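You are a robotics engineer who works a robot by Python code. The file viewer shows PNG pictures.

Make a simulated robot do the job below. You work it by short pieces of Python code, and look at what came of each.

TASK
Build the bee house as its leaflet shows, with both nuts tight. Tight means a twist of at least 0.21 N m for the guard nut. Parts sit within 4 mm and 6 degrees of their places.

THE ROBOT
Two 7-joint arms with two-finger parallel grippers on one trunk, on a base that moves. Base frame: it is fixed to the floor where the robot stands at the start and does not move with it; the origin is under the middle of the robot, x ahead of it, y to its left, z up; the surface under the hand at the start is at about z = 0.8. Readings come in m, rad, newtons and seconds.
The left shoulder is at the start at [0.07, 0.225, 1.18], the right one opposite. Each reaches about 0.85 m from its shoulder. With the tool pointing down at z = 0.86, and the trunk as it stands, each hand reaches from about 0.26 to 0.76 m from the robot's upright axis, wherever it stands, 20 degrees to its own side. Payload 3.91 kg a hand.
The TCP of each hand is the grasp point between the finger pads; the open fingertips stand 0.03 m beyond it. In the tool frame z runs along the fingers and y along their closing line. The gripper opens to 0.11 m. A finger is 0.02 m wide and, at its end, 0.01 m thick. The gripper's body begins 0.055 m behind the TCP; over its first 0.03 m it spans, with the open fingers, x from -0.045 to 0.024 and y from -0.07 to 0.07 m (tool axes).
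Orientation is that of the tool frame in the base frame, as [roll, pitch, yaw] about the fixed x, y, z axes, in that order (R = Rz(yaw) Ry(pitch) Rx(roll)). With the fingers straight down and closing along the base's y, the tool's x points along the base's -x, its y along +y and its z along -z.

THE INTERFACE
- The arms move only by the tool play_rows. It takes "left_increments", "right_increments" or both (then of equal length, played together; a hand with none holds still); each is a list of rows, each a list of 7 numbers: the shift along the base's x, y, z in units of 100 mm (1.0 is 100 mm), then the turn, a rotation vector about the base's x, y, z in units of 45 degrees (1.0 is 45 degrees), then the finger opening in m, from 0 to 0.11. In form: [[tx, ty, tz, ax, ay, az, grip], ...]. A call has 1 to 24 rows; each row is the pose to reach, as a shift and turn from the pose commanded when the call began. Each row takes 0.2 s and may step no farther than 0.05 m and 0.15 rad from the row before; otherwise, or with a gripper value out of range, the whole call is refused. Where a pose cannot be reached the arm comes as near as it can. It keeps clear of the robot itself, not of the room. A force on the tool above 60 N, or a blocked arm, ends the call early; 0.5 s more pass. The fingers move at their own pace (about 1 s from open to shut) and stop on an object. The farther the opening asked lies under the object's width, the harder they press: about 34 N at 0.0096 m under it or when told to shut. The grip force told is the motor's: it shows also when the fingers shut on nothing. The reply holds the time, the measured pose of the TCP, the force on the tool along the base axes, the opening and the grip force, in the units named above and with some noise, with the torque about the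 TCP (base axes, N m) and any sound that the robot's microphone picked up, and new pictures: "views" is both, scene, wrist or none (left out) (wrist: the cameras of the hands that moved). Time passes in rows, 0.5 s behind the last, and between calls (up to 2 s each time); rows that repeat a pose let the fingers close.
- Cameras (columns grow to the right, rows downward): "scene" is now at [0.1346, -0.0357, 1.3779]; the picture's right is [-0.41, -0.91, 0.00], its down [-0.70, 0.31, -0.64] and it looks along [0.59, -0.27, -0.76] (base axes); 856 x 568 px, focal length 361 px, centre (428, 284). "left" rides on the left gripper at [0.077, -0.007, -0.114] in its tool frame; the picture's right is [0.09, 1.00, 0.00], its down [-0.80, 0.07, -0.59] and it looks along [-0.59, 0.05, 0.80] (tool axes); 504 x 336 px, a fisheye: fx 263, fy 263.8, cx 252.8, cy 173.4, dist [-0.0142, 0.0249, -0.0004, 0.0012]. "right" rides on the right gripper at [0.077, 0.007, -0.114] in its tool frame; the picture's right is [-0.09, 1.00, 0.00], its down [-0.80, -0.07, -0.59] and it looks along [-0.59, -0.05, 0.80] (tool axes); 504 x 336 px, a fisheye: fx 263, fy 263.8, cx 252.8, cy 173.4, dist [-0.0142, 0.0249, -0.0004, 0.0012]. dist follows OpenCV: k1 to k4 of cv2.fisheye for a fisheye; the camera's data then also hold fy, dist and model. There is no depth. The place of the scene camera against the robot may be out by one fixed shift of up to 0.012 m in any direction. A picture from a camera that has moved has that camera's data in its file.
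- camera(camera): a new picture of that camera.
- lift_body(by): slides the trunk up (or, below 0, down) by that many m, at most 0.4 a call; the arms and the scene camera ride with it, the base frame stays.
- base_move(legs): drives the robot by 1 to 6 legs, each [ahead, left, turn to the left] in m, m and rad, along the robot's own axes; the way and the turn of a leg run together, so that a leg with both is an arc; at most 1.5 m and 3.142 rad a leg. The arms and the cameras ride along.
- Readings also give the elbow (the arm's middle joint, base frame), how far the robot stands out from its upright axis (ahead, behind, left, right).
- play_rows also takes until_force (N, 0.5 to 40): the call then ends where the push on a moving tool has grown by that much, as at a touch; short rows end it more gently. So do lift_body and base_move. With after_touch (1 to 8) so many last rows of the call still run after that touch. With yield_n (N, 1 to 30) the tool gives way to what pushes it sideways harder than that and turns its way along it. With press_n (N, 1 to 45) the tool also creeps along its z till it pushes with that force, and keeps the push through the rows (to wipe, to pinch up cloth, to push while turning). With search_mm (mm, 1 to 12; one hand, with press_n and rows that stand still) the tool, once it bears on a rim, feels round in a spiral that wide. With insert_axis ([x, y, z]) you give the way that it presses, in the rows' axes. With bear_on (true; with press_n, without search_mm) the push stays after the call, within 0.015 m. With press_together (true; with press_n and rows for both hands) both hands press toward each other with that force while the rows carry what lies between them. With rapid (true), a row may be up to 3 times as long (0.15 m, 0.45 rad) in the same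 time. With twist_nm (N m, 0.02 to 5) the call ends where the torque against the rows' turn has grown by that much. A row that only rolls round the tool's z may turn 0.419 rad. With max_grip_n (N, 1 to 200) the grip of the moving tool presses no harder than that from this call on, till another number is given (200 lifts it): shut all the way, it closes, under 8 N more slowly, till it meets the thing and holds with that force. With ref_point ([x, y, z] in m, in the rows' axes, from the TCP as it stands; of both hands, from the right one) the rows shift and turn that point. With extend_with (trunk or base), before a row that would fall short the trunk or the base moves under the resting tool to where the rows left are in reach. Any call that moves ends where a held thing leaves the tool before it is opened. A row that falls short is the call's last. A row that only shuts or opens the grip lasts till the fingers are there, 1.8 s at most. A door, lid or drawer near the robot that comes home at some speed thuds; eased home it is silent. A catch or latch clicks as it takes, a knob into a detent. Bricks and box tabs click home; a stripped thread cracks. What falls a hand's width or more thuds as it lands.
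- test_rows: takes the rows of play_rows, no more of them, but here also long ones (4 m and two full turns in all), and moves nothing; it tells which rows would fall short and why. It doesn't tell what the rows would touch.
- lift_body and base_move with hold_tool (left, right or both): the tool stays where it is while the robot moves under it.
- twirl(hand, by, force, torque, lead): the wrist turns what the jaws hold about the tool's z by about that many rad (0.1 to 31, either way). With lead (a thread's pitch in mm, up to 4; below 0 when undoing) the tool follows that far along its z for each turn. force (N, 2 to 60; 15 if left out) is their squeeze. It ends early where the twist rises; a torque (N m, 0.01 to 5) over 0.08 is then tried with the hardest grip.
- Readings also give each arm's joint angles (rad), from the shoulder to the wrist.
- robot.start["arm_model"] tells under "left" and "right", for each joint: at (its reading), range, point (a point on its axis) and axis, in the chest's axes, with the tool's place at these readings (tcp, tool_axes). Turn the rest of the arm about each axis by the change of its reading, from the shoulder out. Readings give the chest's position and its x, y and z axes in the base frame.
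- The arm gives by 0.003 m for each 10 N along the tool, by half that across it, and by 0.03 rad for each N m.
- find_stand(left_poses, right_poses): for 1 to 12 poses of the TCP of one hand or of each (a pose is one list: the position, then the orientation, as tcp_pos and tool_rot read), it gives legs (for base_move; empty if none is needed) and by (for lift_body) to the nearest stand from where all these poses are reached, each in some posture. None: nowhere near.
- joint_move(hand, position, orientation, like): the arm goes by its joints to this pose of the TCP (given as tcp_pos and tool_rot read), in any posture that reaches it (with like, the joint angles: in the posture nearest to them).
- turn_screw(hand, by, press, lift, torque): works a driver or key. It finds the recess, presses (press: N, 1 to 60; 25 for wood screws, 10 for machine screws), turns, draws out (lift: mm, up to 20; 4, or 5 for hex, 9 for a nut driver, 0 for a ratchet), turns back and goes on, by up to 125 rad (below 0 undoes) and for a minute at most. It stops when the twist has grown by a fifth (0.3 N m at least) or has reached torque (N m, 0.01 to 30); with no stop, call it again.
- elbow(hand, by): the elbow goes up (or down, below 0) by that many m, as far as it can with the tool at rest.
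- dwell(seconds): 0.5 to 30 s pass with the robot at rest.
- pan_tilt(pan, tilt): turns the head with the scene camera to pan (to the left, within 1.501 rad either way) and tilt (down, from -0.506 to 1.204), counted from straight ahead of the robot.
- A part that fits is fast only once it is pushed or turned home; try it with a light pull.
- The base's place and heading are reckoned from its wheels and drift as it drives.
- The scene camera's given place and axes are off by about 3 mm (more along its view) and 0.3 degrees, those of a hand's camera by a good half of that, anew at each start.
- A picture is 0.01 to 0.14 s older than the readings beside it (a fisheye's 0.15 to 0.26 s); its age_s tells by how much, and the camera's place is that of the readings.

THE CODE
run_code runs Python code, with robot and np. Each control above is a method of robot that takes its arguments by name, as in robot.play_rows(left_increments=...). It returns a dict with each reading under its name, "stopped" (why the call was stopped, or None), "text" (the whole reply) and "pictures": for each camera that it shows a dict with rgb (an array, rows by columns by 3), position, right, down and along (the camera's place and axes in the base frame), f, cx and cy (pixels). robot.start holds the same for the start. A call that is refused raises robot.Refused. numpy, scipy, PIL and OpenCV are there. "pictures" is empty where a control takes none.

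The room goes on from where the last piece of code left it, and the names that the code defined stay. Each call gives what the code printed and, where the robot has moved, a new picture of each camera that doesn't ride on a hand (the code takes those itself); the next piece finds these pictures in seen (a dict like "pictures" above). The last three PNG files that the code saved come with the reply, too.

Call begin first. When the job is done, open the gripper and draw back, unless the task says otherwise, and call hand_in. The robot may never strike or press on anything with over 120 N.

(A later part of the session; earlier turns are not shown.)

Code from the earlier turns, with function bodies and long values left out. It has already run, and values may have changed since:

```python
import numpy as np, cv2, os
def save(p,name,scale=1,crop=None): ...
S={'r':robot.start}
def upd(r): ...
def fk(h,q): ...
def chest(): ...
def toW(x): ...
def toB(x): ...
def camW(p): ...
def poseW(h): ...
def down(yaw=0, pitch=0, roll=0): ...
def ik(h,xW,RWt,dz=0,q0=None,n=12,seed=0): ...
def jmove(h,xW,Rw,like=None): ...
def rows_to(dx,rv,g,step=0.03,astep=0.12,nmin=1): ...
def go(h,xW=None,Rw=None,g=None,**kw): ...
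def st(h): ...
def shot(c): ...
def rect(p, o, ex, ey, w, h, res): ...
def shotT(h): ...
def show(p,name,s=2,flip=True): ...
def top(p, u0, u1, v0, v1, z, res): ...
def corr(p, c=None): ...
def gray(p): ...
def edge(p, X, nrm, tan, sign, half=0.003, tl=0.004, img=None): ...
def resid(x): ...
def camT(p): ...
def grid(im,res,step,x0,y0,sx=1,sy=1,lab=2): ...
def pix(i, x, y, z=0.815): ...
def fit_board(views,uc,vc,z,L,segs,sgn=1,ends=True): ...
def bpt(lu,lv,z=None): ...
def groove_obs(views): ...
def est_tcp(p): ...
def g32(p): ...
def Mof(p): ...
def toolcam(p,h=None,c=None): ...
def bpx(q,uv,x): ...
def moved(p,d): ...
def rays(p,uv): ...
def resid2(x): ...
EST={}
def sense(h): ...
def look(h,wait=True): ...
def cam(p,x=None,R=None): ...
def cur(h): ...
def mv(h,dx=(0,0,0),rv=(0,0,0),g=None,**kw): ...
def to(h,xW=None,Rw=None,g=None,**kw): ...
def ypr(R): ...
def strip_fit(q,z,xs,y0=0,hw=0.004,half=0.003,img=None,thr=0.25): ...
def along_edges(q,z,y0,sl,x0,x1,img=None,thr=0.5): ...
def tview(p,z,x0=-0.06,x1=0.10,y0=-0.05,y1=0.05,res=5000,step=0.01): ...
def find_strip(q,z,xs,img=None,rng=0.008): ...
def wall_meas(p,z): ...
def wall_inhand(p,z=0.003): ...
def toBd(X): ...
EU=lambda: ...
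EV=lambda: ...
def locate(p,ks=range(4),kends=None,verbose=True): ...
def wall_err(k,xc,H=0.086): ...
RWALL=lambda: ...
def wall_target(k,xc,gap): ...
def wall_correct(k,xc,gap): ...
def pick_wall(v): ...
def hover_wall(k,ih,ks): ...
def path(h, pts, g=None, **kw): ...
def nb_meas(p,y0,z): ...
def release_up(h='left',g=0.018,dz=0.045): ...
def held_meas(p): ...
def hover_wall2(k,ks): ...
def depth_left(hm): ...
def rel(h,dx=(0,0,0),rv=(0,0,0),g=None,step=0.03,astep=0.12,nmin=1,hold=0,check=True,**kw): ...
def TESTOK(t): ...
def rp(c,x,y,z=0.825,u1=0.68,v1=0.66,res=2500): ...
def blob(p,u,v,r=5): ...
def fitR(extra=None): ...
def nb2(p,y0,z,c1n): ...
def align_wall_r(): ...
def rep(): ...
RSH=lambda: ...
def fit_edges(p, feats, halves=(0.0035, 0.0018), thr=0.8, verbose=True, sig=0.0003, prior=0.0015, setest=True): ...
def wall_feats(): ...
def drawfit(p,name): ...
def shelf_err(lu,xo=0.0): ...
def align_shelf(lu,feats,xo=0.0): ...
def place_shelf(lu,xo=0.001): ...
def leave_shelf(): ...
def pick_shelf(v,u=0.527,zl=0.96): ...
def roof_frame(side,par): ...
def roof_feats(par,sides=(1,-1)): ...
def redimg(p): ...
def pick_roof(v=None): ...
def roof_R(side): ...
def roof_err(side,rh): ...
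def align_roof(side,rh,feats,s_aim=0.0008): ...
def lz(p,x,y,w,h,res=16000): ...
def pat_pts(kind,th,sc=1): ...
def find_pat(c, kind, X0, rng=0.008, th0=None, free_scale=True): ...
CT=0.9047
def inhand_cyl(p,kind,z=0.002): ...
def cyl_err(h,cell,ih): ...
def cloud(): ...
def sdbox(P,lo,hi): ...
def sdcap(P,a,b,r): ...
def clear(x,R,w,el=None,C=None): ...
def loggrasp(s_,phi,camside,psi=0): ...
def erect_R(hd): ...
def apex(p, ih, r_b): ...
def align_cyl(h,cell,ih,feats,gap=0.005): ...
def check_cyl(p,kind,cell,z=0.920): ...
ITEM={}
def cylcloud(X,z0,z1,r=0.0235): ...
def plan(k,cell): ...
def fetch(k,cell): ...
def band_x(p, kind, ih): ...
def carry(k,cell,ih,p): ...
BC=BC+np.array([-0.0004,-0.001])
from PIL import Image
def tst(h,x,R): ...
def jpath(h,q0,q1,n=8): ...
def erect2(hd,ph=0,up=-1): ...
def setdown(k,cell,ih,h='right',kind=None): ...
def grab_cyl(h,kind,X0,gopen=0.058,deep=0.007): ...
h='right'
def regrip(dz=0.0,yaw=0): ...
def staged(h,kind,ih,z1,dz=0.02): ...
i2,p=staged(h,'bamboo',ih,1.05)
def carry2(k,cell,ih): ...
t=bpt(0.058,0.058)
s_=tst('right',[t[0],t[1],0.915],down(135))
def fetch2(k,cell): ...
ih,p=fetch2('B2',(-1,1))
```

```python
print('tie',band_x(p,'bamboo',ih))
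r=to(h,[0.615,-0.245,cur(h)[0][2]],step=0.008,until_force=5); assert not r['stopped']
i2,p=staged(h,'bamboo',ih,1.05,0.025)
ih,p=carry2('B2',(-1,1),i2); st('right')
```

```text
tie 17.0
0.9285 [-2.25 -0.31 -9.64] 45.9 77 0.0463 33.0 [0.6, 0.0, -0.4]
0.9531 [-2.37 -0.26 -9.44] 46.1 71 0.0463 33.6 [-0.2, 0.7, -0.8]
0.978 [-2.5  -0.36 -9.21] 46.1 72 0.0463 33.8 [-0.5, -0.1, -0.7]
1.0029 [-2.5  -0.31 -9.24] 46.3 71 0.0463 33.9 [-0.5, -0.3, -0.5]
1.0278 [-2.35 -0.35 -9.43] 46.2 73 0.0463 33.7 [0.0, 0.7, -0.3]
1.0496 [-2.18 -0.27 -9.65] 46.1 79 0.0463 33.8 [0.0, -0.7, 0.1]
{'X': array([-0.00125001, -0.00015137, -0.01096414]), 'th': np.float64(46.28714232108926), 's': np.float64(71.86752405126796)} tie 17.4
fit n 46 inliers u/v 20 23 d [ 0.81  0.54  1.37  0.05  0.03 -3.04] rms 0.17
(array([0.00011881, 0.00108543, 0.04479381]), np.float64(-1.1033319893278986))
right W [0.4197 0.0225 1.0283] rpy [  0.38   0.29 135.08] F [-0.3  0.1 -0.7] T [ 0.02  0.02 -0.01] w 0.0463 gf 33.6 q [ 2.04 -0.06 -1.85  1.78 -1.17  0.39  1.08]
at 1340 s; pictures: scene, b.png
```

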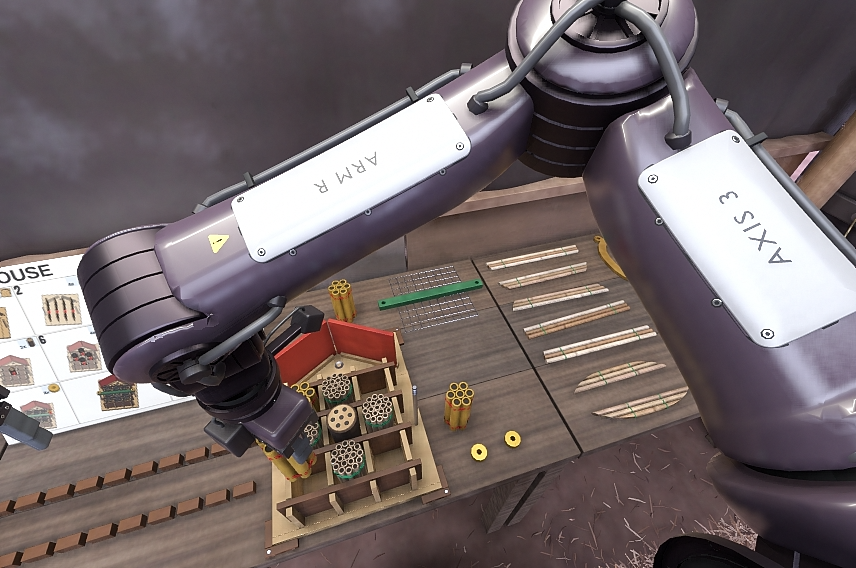

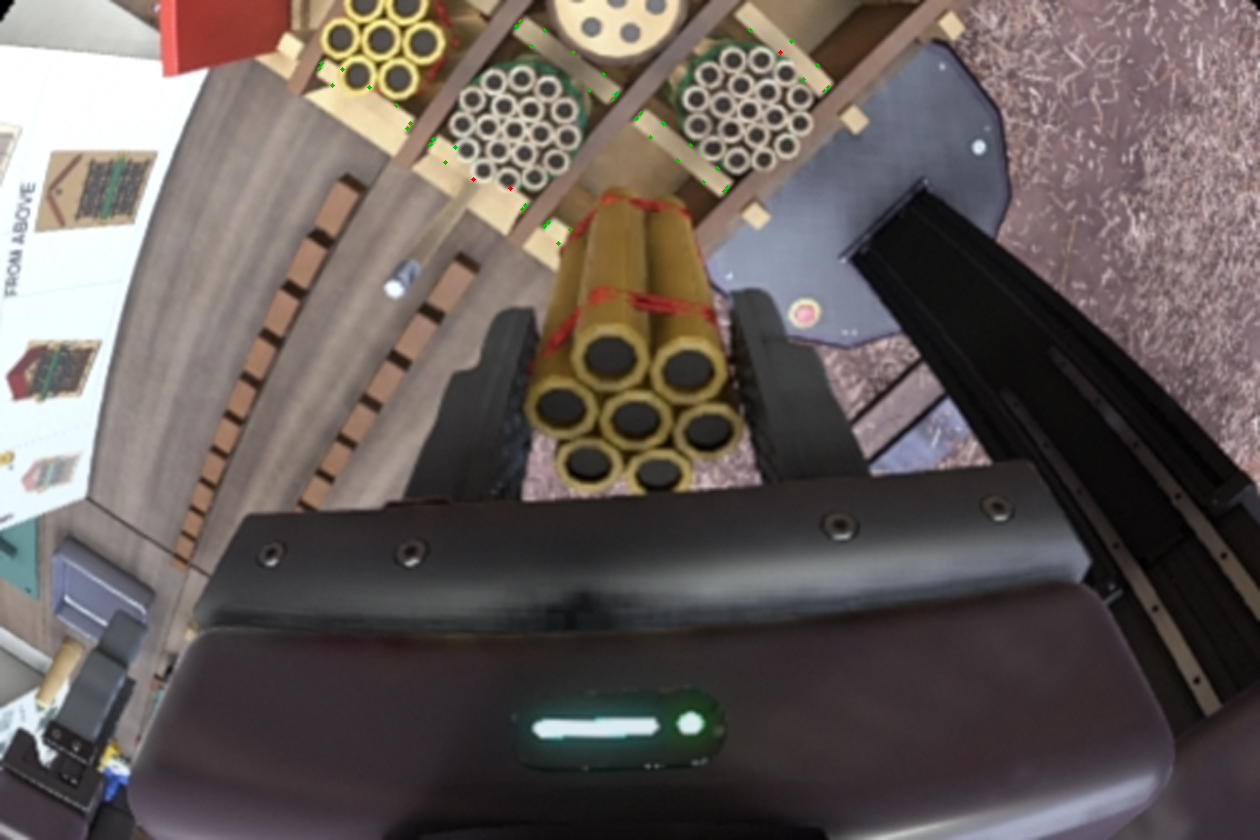

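```python
ih['X']=np.array([-0.0016,-0.00025,-0.0105])
setdown('B2',(-1,1),ih)
```

```text
fit n 43 inliers u/v 20 20 d [ 0.35  0.23  0.53  0.04 -0.03 -2.69] rms 0.16
[ 0.16  1.44 44.26] -1.1
fit n 43 inliers u/v 20 20 d [ 0.43  0.59  0.57  0.05 -0.06 -2.57] rms 0.22
[-0.14  0.71  5.7 ] -1.1
fit n 43 inliers u/v 20 19 d [ 0.19  0.34  0.26  0.03 -0.   -2.22] rms 0.21
[-0.62  0.14  4.87] -1.1
right W [0.4204 0.021  0.9166] rpy [3.2000e-01 1.1000e-01 1.3502e+02] F [ 0.4 -0.8 -0.2] T [-0.   -0.06 -0.01] w 0.0462 gf 33.2 q [ 1.83 -0.15 -2.04  1.71 -1.04  0.18  1.06] 
right W [0.42   0.0206 0.9682] rpy [3.2000e-01 1.1000e-01 1.3502e+02] F [-0.3 -0.2 -0.7] T [-0.   -0.02 -0.01] w 0.0522 gf 0.2 q [ 1.92 -0.11 -1.96  1.76 -1.09  0.27  1.08] 
fit n 48 inliers u/v 23 22 d [ 0.43 -0.47  0.11 -0.02  0.01 -3.93] rms 0.21
bamboo (-1, 1) offset mm [ 0.9 -0.2] top z 0.9182 angle -7.4 score 110
at 1356 s; pictures: scene, a.png
```

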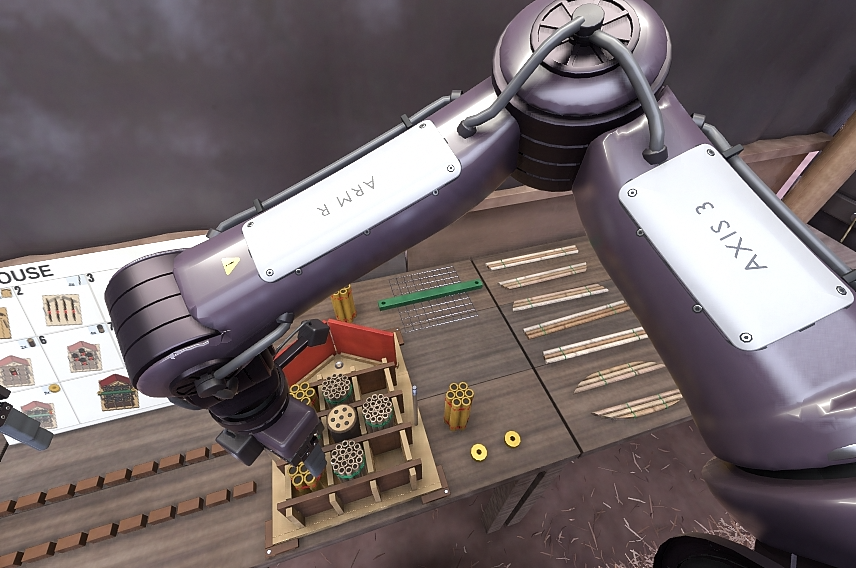

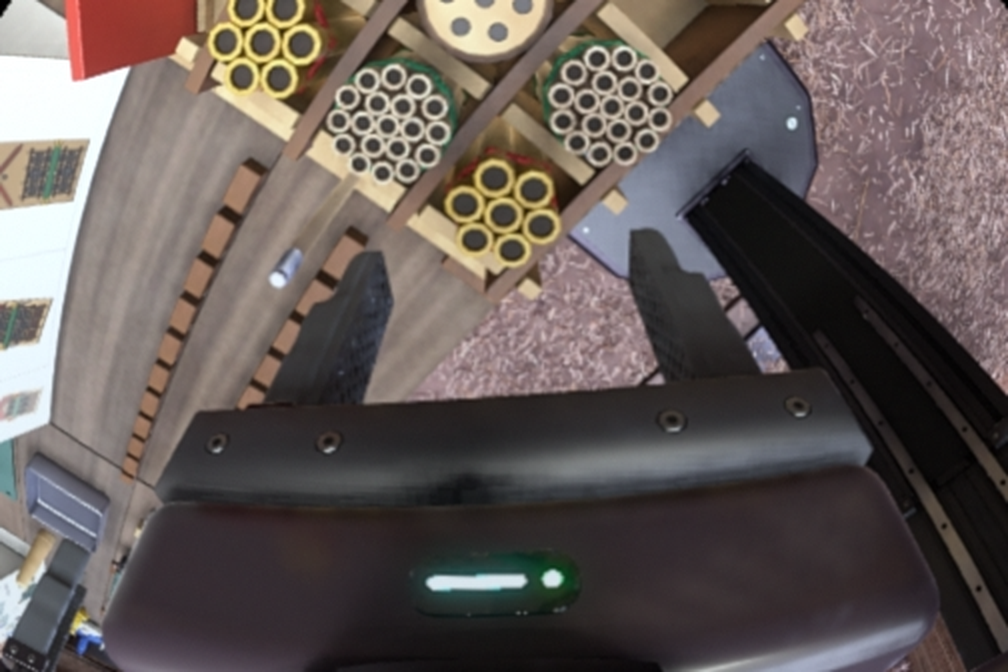

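```python
def retwist(h,cell,kind,ang,y0):
    t=bpt(cell[0]*0.058,cell[1]*0.058); to(h,[t[0],t[1],0.96],down(y0+ang/2),g=0.053,step=0.01)
    for it in range(3):
        p=look(h); fit_edges(p,wall_feats(),verbose=False); X,th,sc_,s_=find_pat(cam(p),kind,np.array([t[0],t[1],0.920]),rng=0.005); dd=X-p['xe']; print(np.round(dd*1000,1),round(th,1))
        if np.abs(dd[:2]).max()<0.0008: break
        mv(h,[dd[0]*0.85,dd[1]*0.85,0],hold=1)
    r=mv(h,[0,0,0.921-cur(h)[0][2]],step=0.004,until_force=3); assert not r['stopped']
    r=mv(h,g=0.0,hold=6); st(h)
    r=mv(h,[0,0,0.001],[0,0,-np.radians(ang)],astep=0.03,until_force=6); st(h)
    r=mv(h,g=0.052,hold=4); r=mv(h,[0,0,0.05],step=0.008,until_force=3); assert not r['stopped']
    mv(h,[0,0,0.02]); mv(h,g=0.075,hold=2)
    p=look(h); fit_edges(p,wall_feats(),verbose=False); check_cyl(p,kind,cell); mv(h,[0,0,0.02])
retwist('right',(-1,1),'bamboo',-7.4,135)
ih,p=fetch2('B3',(-1,-1)); save(p,'/tmp/r.png',2); print('tie',band_x(p,'bamboo',ih))
```

```text
[  1.   -1.1 -39.9] 22.1
[ -0.7   0.3 -39.6] 22.1
right W [0.4203 0.0219 0.9217] rpy [-3.0000e-02 -1.1000e-01  1.3193e+02] F [ 0.1 -0.3  1.3] T [0.06 0.01 0.05] w 0.0459 gf 33.6 q [ 1.82 -0.14 -2.04  1.71 -1.04  0.18  1.11] 
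right W [0.4195 0.0223 0.9218] rpy [-1.5000e-01  6.0000e-02  1.3909e+02] F [ 0.1  0.1 -0.4] T [-0.01 -0.01 -0.03] w 0.0459 gf 33.5 q [ 1.84 -0.15 -2.05  1.72 -1.02  0.18  1.  ] 
bamboo (-1, 1) offset mm [ 1.4 -0.1] top z 0.9181 angle 0.1 score 101
B3 (-1, -1) yaws 213.0 223.6 room 22 7
seen [ 0.4663 -0.2294  0.9047] 19.2 1.001 98 off [-3.2  0.9]
seen [ 0.4663 -0.2296  0.9047] 18.9 0.999 97 off [-0.7 -0.3]
right W [ 0.4674 -0.2281  0.8931] rpy [-2.60e-01  6.00e-02 -1.47e+02] F [-0.1  0.2 -0.3] T [ 0.01 -0.01 -0.02] w 0.0463 gf 33.4 q [ 1.78  0.67 -2.18  2.   -1.06 -0.04 -0.87] 
right W [ 0.4674 -0.2281  0.8931] rpy [-2.60e-01  6.00e-02 -1.47e+02] F [ 0.6 -0.3 -1. ] T [-0.03  0.02  0.  ] w 0.0463 gf 34.4 q [ 1.78  0.67 -2.18  2.   -1.06 -0.04 -0.87] 
before [ 0.4  0.8 -0.1]
{'X': array([-0.00112499, -0.00062046, -0.01183631]), 'th': np.float64(14.839917798430047), 's': np.float64(49.17566624743323), 'zp': np.float64(0.8933752405834359)}
right W [ 0.4677 -0.2285  0.9032] rpy [-2.60e-01  6.00e-02 -1.47e+02] F [-0.6 -1.3 -0.8] T [-0.   -0.02  0.  ] w 0.0463 gf 34.8 q [ 1.8   0.68 -2.17  2.02 -1.08 -0.03 -0.87] 
{'X': array([-0.00084469, -0.00057912, -0.01224517]), 'th': np.float64(14.683192672401036), 's': np.float64(49.16017113796799)}
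tie 18.4
at 1392 s; pictures: scene, r.png
```

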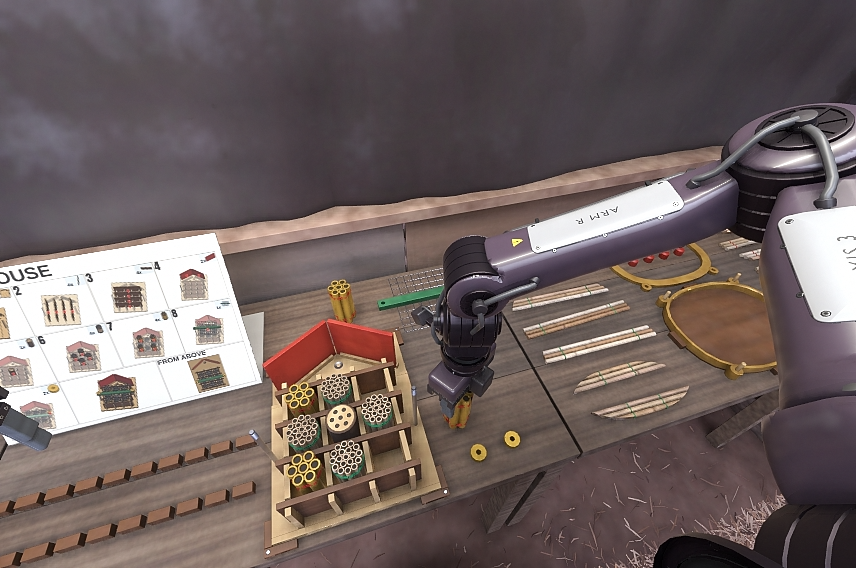

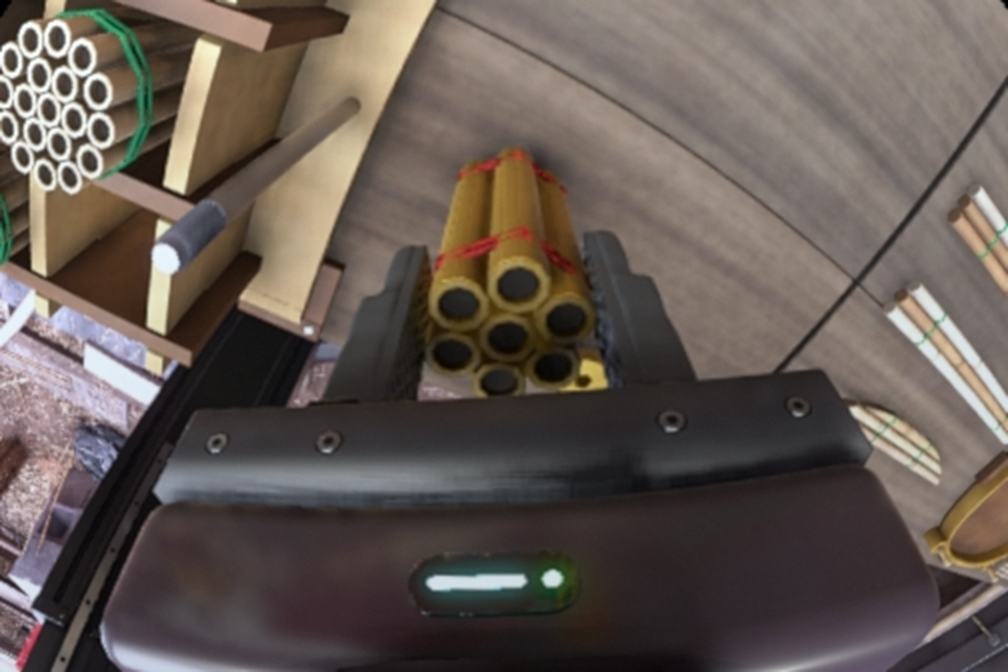

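```python
z=cur(h)[0][2]
r=to(h,[0.485,-0.25,z],step=0.006,until_force=5); assert not r['stopped']
r=to(h,[0.61,-0.255,z],step=0.008,until_force=5); assert not r['stopped']
i2,p=staged(h,'bamboo',ih,1.055,0.025)
r=to(h,[0.54,-0.11,1.055],step=0.012)
ih,p=carry2('B3',(-1,-1),i2); st('right')
```

```text
0.928 [-0.62 -0.56 -1.44] 14.1 66 0.046 33.7 [-0.1, 0.6, -0.5]
Traceback (most recent call last):
  File "code129", line 4, in <module>
    i2,p=staged(h,'bamboo',ih,1.055,0.025)
         ~~~~~~^^^^^^^^^^^^^^^^^^^^^^^^^^^
  File "code122", line 5, in staged
    assert abs(i2['X'][2]-ih['X'][2])<0.0015,'creep'
           ^^^^^^^^^^^^^^^^^^^^^^^^^^^^^^^^^
AssertionError: creep
at 1401 s; pictures: scene
```

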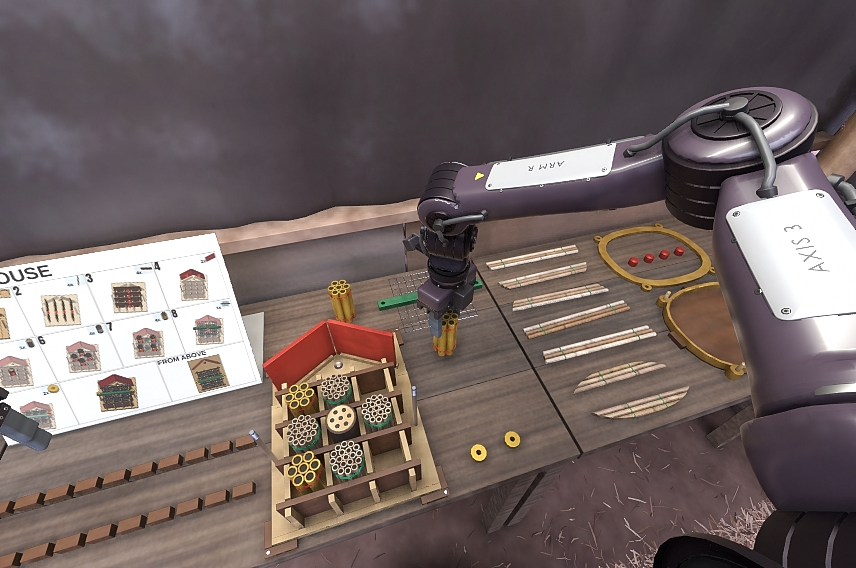

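```python
for i in range(3):
    upd(robot.dwell(seconds=1.5)); p=look(h); i2=inhand_cyl(p,'bamboo',-0.0014); print(np.round(i2['X']*1000,2),round(i2['th'],1),round(i2['s']),band_x(p,'bamboo',i2),S['r']['right_grip_width'],S['r']['right_grasp_force'])
save(p,'/tmp/r.png',2.5); ih=i2
```

```text
[-0.94 -0.62 -0.95] 13.9 68 18.6 0.046 34.0
[-0.88 -0.57 -1.03] 14.2 69 18.6 0.046 34.3
[-0.89 -0.62 -1.03] 13.9 62 18.6 0.046 33.6
at 1407 s; pictures: scene, r.png
```

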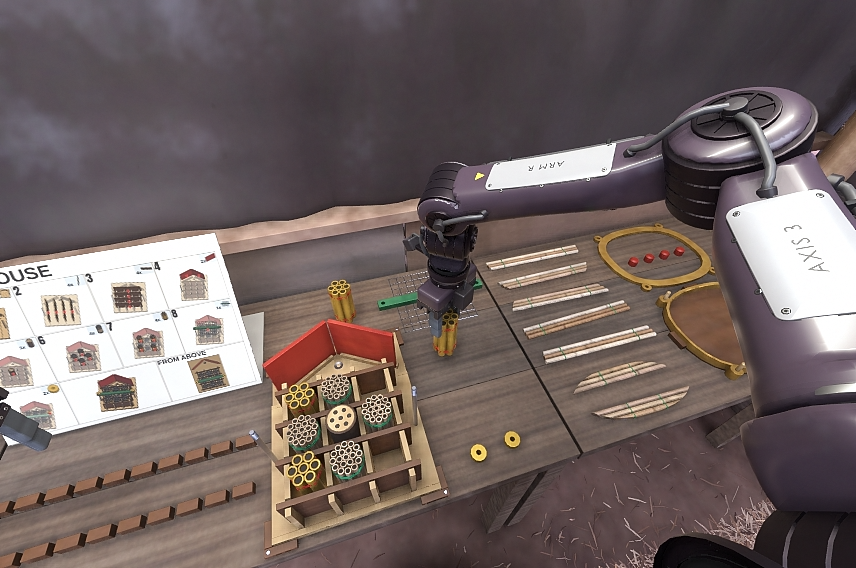

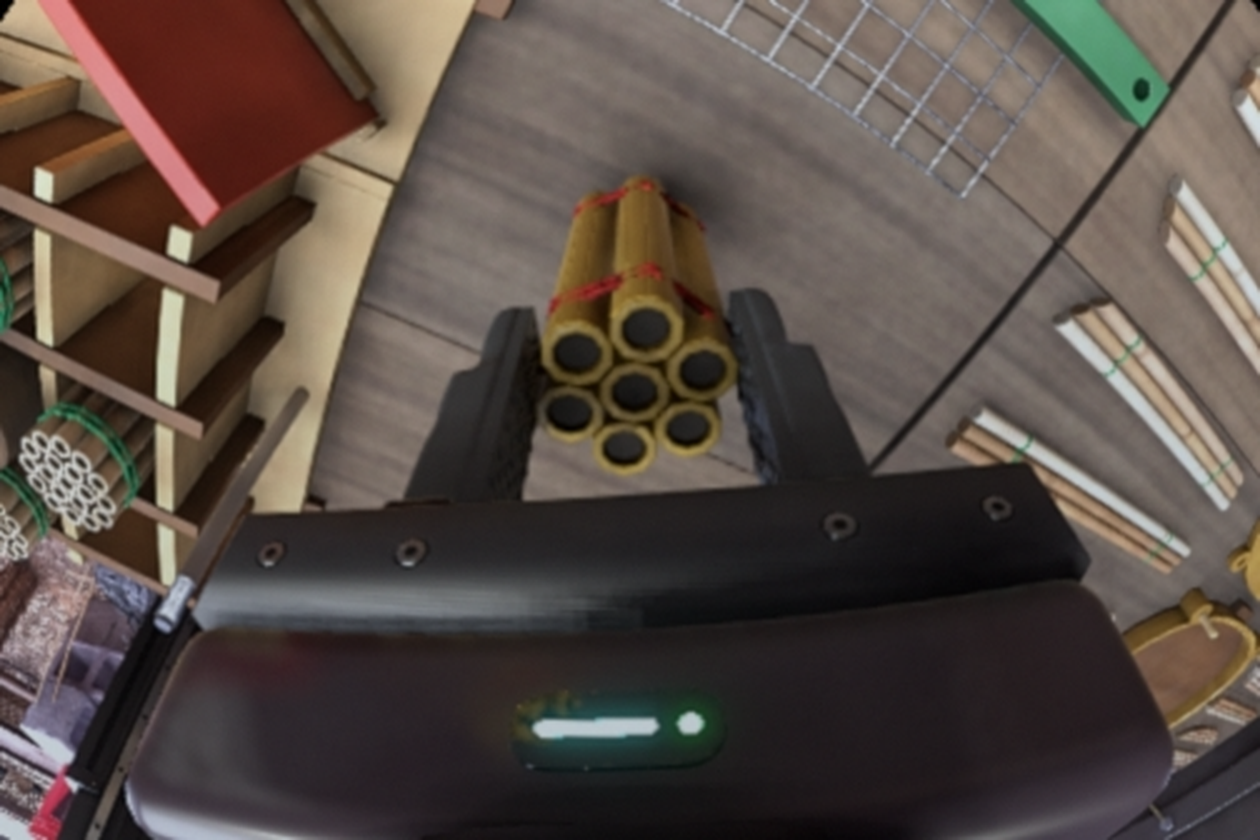

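```python
i2,p=staged(h,'bamboo',ih,1.062,0.025)
r=to(h,[0.53,-0.095,1.062],step=0.012)
def carry2(k,cell,ih):
    it=ITEM[k]; kind=it['kind']; t=bpt(cell[0]*0.058,cell[1]*0.058); y2=it['y2']
    r=to('right',[t[0],t[1],1.058],down(y2),step=0.012,astep=0.06); assert not r['stopped']
    look('right'); r=to('right',[t[0],t[1],1.036+ih['X'][2]],down(y2),step=0.008); assert not r['stopped']
    p=look('right'); i2=inhand_cyl(p,kind,ih['X'][2]); print(i2,'tie',band_x(p,kind,i2))
    fit_edges(p,wall_feats(),halves=(0.006,0.003,0.0018),prior=0.004); print(cyl_err('right',cell,i2)); drawfit(p,'b.png')
    assert abs(i2['X'][2]-ih['X'][2])<0.003
    return i2,p
ih,p=carry2('B3',(-1,-1),i2); st('right')
```

```text
0.953 [-0.77 -0.61 -1.22] 13.9 77 0.046 34.6 [-1.3, -0.7, -0.8]
0.9777 [-0.98 -0.61 -0.9 ] 13.9 74 0.046 33.9 [-0.6, 0.2, -0.7]
1.0026 [-0.98 -0.61 -0.87] 13.8 74 0.046 33.8 [0.4, -0.5, -1.7]
1.0277 [-0.98 -0.6  -0.84] 13.8 80 0.046 33.7 [-0.2, 0.1, -1.2]
1.0523 [-1.15 -0.6  -0.52] 13.8 75 0.046 33.9 [-0.3, -0.7, -0.8]
1.0619 [-1.16 -0.6  -0.53] 13.7 75 0.046 33.6 [0.3, -0.6, 0.2]
{'X': array([-0.00081753, -0.00050005, -0.00092836]), 'th': np.float64(13.851049223791291), 's': np.float64(77.72927760754081)} tie 18.8
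fit n 49 inliers u/v 20 28 d [ 1.48 -0.21  1.6  -0.04 -0.07 -1.51] rms 0.19
(array([ 8.0788459e-04, -3.2328483e-05,  4.3022725e-02]), np.float64(-0.20831604378141222))
right W [ 0.4203 -0.0939  1.0371] rpy [-9.0000e-02  1.7000e-01 -1.3646e+02] F [-0.6 -0.6 -1.3] T [-0.03  0.03  0.03] w 0.046 gf 33.7 q [ 2.09  0.32 -1.9   2.12 -1.17  0.32 -0.54]
at 1427 s; pictures: scene, b.png
```

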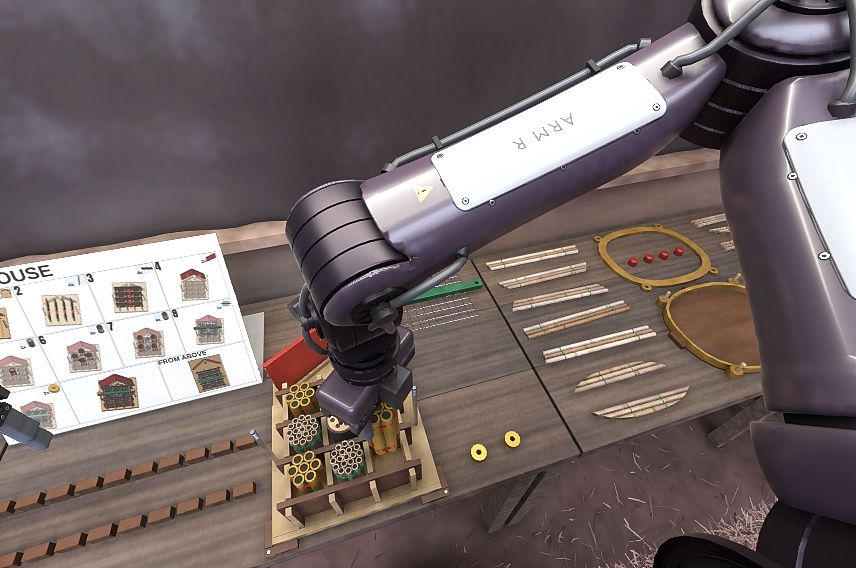

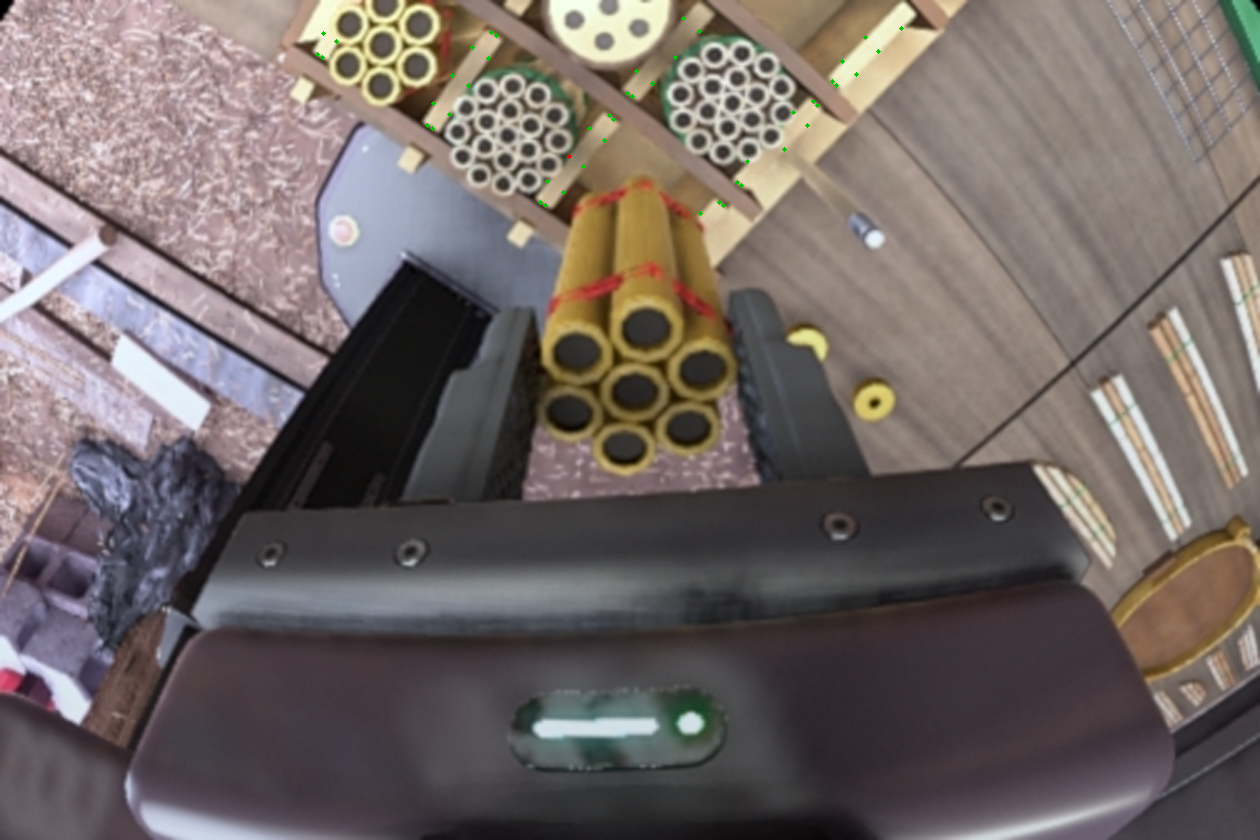

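```python
setdown('B3',(-1,-1),ih)
```

```text
fit n 50 inliers u/v 20 28 d [ 0.64  0.01  0.55 -0.   -0.05 -2.08] rms 0.19
[ 0.82  0.08 43.17] -0.2
fit n 43 inliers u/v 20 21 d [ 0.99 -0.01 -0.11 -0.01 -0.1  -1.23] rms 0.2
[1.05 0.17 3.81] -0.2
fit n 44 inliers u/v 20 24 d [ 1.19  0.63  0.58  0.07 -0.1  -3.07] rms 0.22
[0.9  0.4  5.23] -0.3
fit n 45 inliers u/v 20 25 d [ 0.71 -0.14  0.65  0.01 -0.08 -2.31] rms 0.22
[ 0.41 -0.31  5.45] -0.3
right W [ 0.4178 -0.0951  0.9166] rpy [-3.0000e-02  2.3000e-01 -1.3651e+02] F [ 0.9 -0.3  1.2] T [-0.03 -0.02  0.03] w 0.046 gf 33.5 q [ 1.83  0.23 -2.09  2.02 -1.04  0.03 -0.59] STOP: stopped in row 21 (right hand): the force on the tool changed by as much as was asked; the commanded pose now lies on the row's line, as far along as the tool got
right W [ 0.4176 -0.0944  0.968 ] rpy [-3.0000e-02  1.1000e-01 -1.3651e+02] F [-0.1  0.2  0.1] T [-0.01  0.01 -0.02] w 0.0519 gf 0.1 q [ 1.93  0.28 -2.    2.08 -1.12  0.14 -0.56] 
fit n 51 inliers u/v 22 26 d [ 1.88  0.1   1.42  0.09 -0.07  0.31] rms 0.2
bamboo (-1, -1) offset mm [-0.3 -0.7] top z 0.9186 angle -0.1 score 121
at 1447 s; pictures: scene, a.png
```

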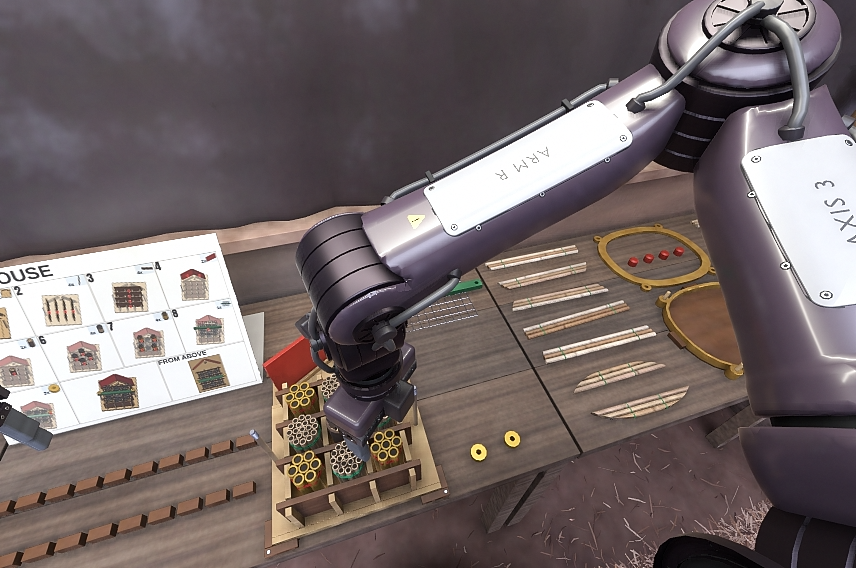

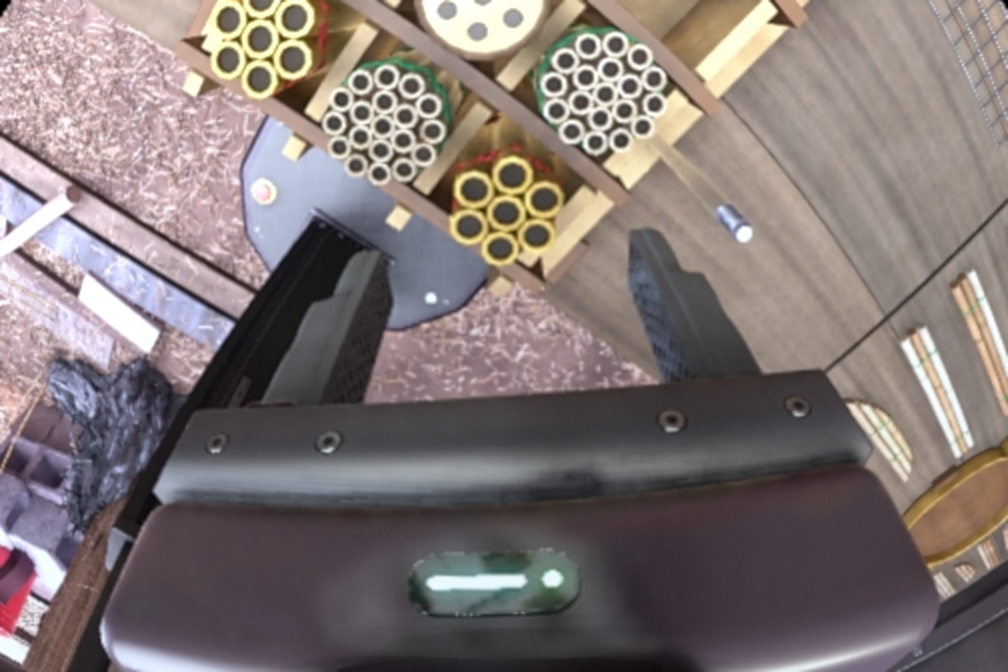

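```python
r=to('right',[0.45,-0.12,1.04],down(190)); r=to('right',[0.50,-0.30,1.04],down(170)); st('right'); st('left')
r=upd(robot.base_move(legs=[[0.085,0.05,0]])); EST['left']=EST['right']=None; print(r['stopped'],r['robot x, y, heading'],toW([*r['robot x, y, heading'][:2],0])); st('right'); st('left')
X=ITEM['B4']['X']; print(plan('B4',(1,-1)))
for y in [129,189]:
    print(y,tst('right',[X[0],X[1],0.96],down(y)),tst('right',[X[0],X[1],0.89],down(y)))
print(tst('right',[0.78,-0.29,0.83],down(90)),tst('right',[0.78,-0.29,0.83],down(270)))
```

```text
right W [ 0.497  -0.2982  1.0403] rpy [-9.0000e-02 -1.1000e-01  1.7037e+02] F [0.4 0.7 0.3] T [-0.05 -0.01  0.04] w 0.0752 gf 0.1 q [ 2.18  0.88 -2.16  2.04 -1.31  0.29 -0.32] 
left W [0.5177 0.3593 1.0154] rpy [2.1000e-01 6.0000e-02 1.7994e+02] F [-0.2 -0.3 -0.2] T [0.   0.   0.04] w 0.0752 gf 0.2 q [ 2.25  1.21 -2.36  1.7  -1.4   0.2  -1.15] 
None [0.2043, -0.2607, -0.299] [ 0.15070263 -0.01889328  0.        ]
right W [ 0.5833 -0.2483  1.0395] rpy [ 3.0000e-02 -1.1000e-01  1.7049e+02] F [-0.2 -0.4 -0.4] T [-0.05  0.02  0.  ] w 0.0752 gf 0.1 q [ 2.18  0.88 -2.16  2.05 -1.31  0.28 -0.31] 
left W [0.6037 0.4104 1.0153] rpy [ 1.5000e-01  0.0000e+00 -1.7971e+02] F [-0.8  0.1 -0.9] T [ 0.01 -0.04  0.02] w 0.0752 gf 0.1 q [ 2.25  1.21 -2.36  1.7  -1.4   0.2  -1.15] 
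(np.float64(27.740000000000002), np.float64(129.0), np.float64(134.5), 62, 7)
129 every row is in reach every row is in reach
189 every row is in reach every row is in reach
every row is in reach every row is in reach
at 1452 s; pictures: scene
```

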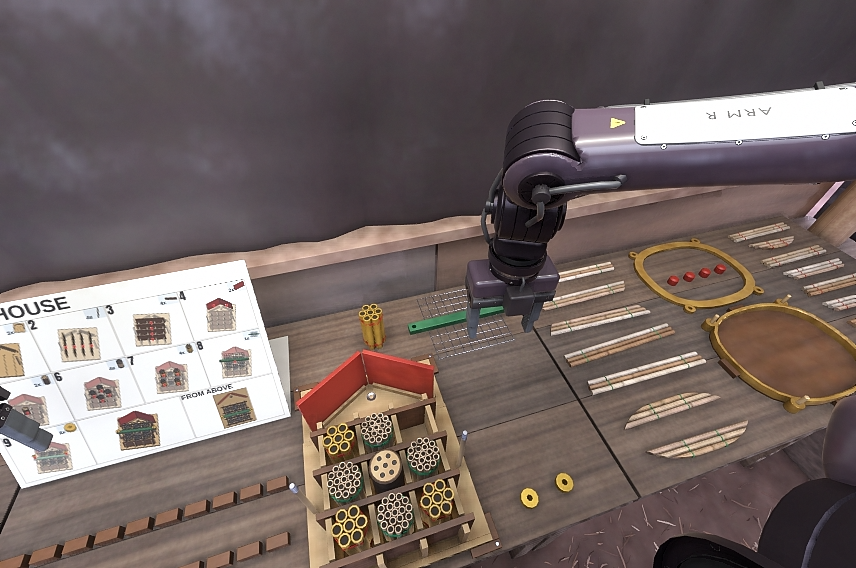

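```python
h='right'
r=to(h,[0.56,-0.06,1.03],down(180),g=0.09); 
ds=[]
for i in range(3):
    EST[h]=None; p=look(h); x0=p['xe'].copy(); R0_=p['Re']; fit_edges(p,wall_feats(),halves=(0.006,0.003,0.0018),prior=0.005); ds.append(np.r_[p['xe']-x0,(p['Re']*R0_.inv()).as_rotvec()[2]])
d=np.mean(ds,0); print(d*1000); drawfit(p,'/tmp/a.png')
EST[h]=None
r=to(h,[0.74,-0.16,1.03],down(180)); p=look(h); c=cam(p); save(p,'/tmp/r.png',2.5)
im=top(c,0.55,0.9,-0.46,0.14,0.808,2200); Image.fromarray(grid(im,2200,0.02,0.14,0.9,-1,-1,2)).save('/tmp/b.png')
```

```text
fit n 46 inliers u/v 27 18 d [ 1.13 -0.23  1.32 -0.14  0.17 -0.59] rms 0.2
fit n 54 inliers u/v 30 23 d [ 1.27  0.22  0.67 -0.1   0.2  -0.76] rms 0.2
fit n 47 inliers u/v 27 19 d [ 1.36  0.28  0.76 -0.17  0.16 -0.98] rms 0.21
[ 1.25448537  0.09109029  0.91609473 -0.77620122]
at 1458 s; pictures: scene, a.png, r.png, b.png
```

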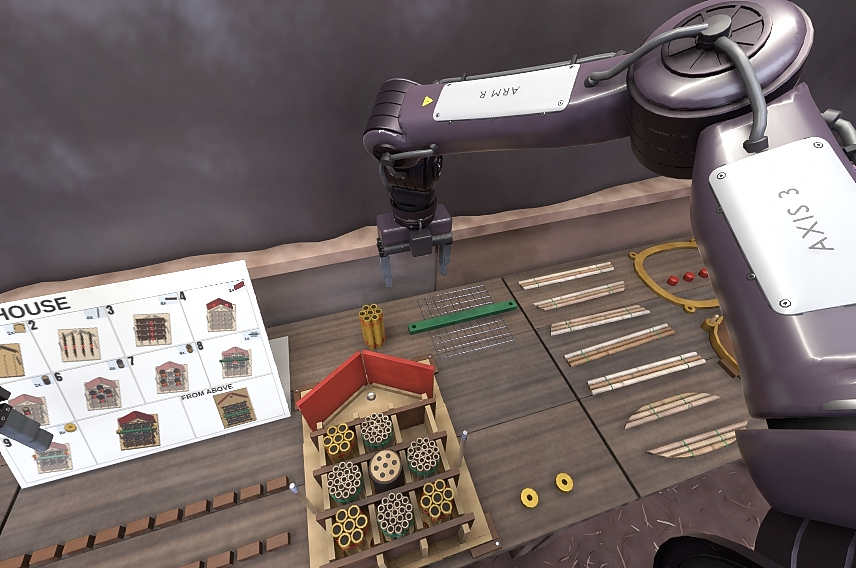

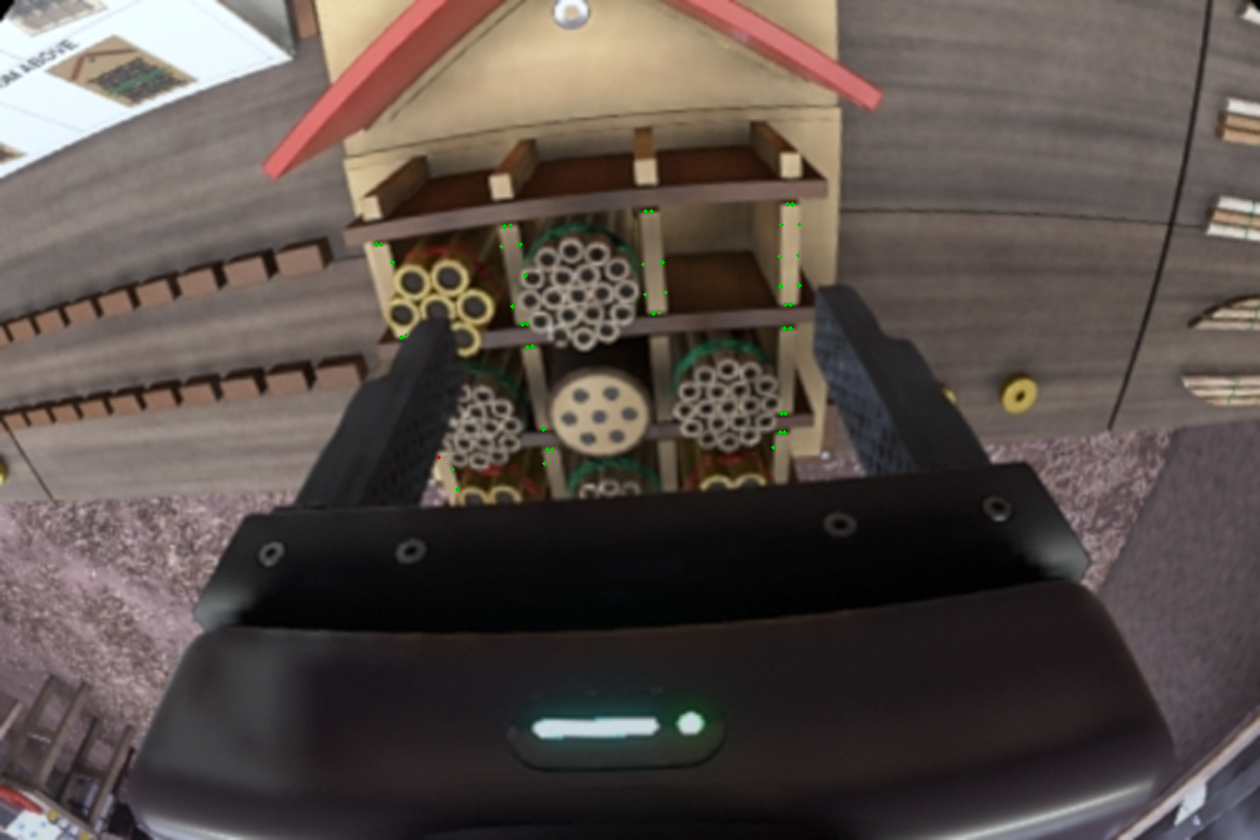

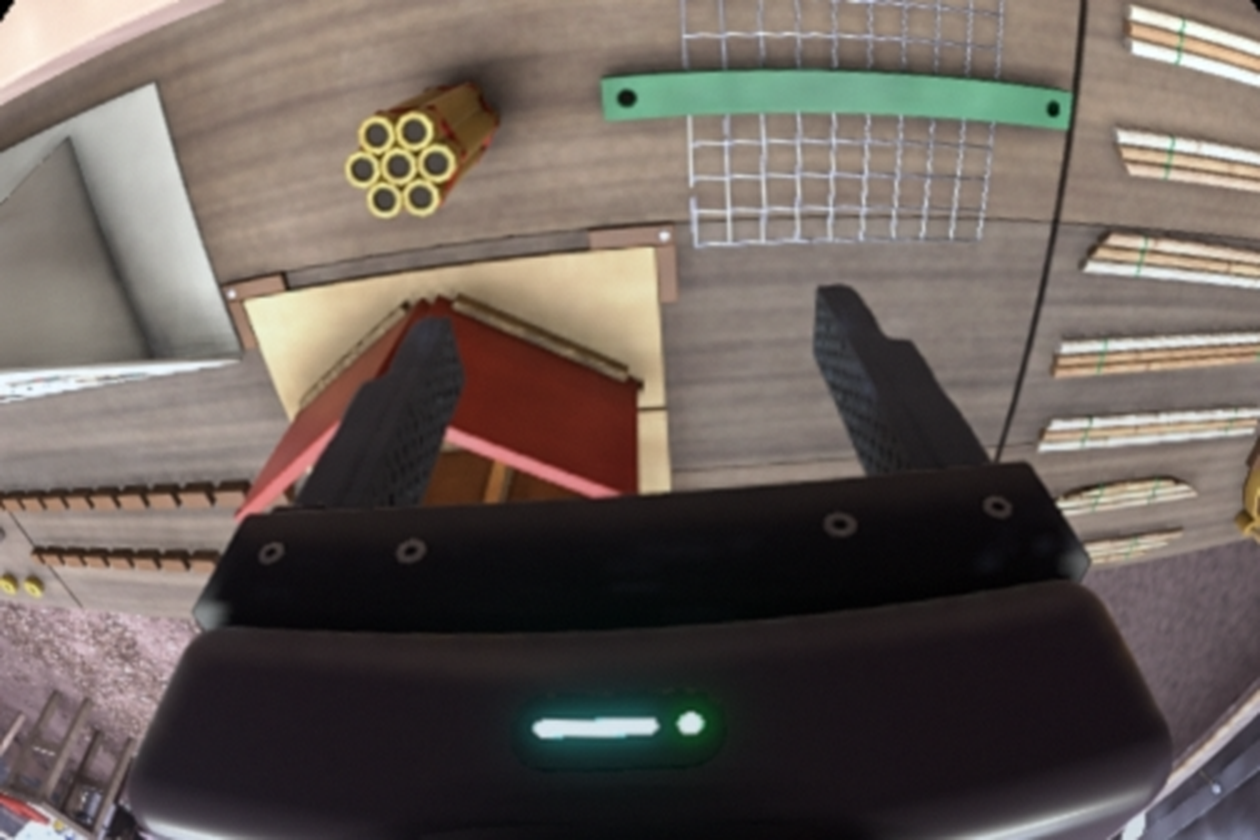

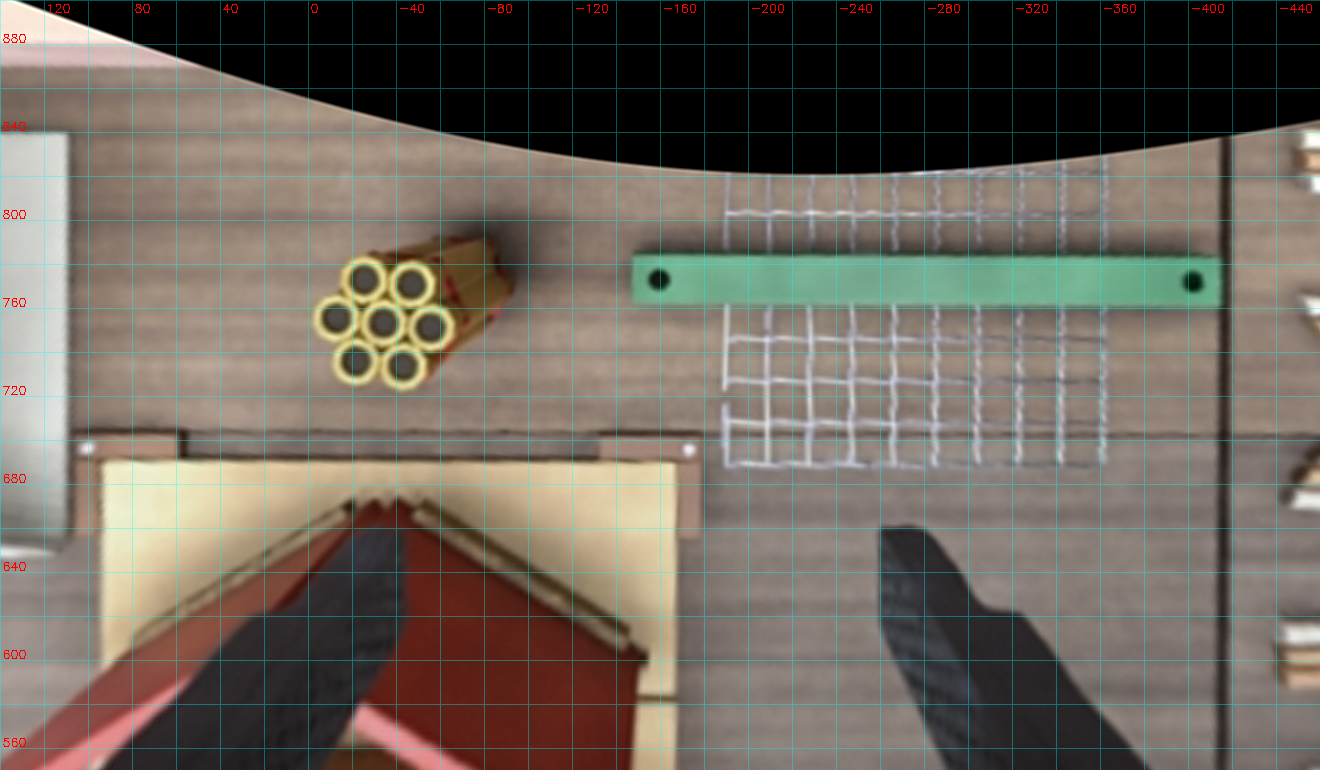

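```python
BC=np.array(BC)-[0.0012,0.0]
X,th,sc_,s_=find_pat(c,'bamboo',np.array([0.770,-0.070,CT]),rng=0.012); print(X,th,sc_,s_)
ITEM['B4']['X']=X; ITEM['B4']['th']=th
ih,p=fetch2('B4',(1,-1)); print('tie',band_x(p,'bamboo',ih)); st('right')
c=cam(p); save(p,'/tmp/r.png',2.5)
im=top(c,0.62,0.86,-0.30,0.0,0.812,3500); Image.fromarray(grid(im,3500,0.01,0.0,0.86,-1,-1,2)).save('/tmp/b.png'); print(cur(h)[0])
```

```text
[ 0.77125    -0.07112516  0.9047    ] 24.290227637506117 0.9933923940995826 120.55141563451932
B4 (1, -1) yaws 129.0 134.2 room 60 7
seen [ 0.7727 -0.0709  0.9047] 24.2 0.994 106 off [1.8 0.7]
seen [ 0.7726 -0.0717  0.9047] 24.4 0.99 126 off [ 0.5 -0.9]
right W [ 0.7716 -0.0699  0.8954] rpy [ -0.38   0.29 128.95] F [-0.3  0.1 -0.2] T [-0.   -0.02  0.04] w 0.0468 gf 33.7 q [ 1.59 -0.05 -2.17  0.74 -1.14  0.43  0.21] 
right W [ 0.7716 -0.0699  0.8955] rpy [ -0.44   0.34 129.01] F [ 0.3 -0.6  0.7] T [-0.01 -0.01 -0.02] w 0.0468 gf 34.0 q [ 1.59 -0.05 -2.17  0.74 -1.14  0.43  0.21] 
before [ 0.1 -0.3 -0.6]
{'X': array([-0.0005    , -0.00034855, -0.00867168]), 'th': np.float64(44.56656410249906), 's': np.float64(79.1035019655292), 'zp': np.float64(0.8936237040715064)}
right W [ 0.7709 -0.07    0.9038] rpy [ -0.44   0.34 129.01] F [-0.5 -0.6  0.1] T [ 0.02 -0.02  0.03] w 0.0468 gf 34.0 q [ 1.61 -0.04 -2.16  0.76 -1.16  0.43  0.21] 
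{'X': array([-0.00045412, -0.00034057, -0.00874604]), 'th': np.float64(44.682866742961735), 's': np.float64(76.58751364464571)}
tie 18.6
right W [ 0.7708 -0.07    0.9038] rpy [ -0.44   0.34 129.01] F [-0.6 -0.4 -0.3] T [ 0.01 -0.01  0.01] w 0.0468 gf 33.8 q [ 1.61 -0.04 -2.16  0.76 -1.16  0.43  0.21] 
[ 0.77187102 -0.0708032   0.90328551]
at 1475 s; pictures: scene, r.png, b.png
```

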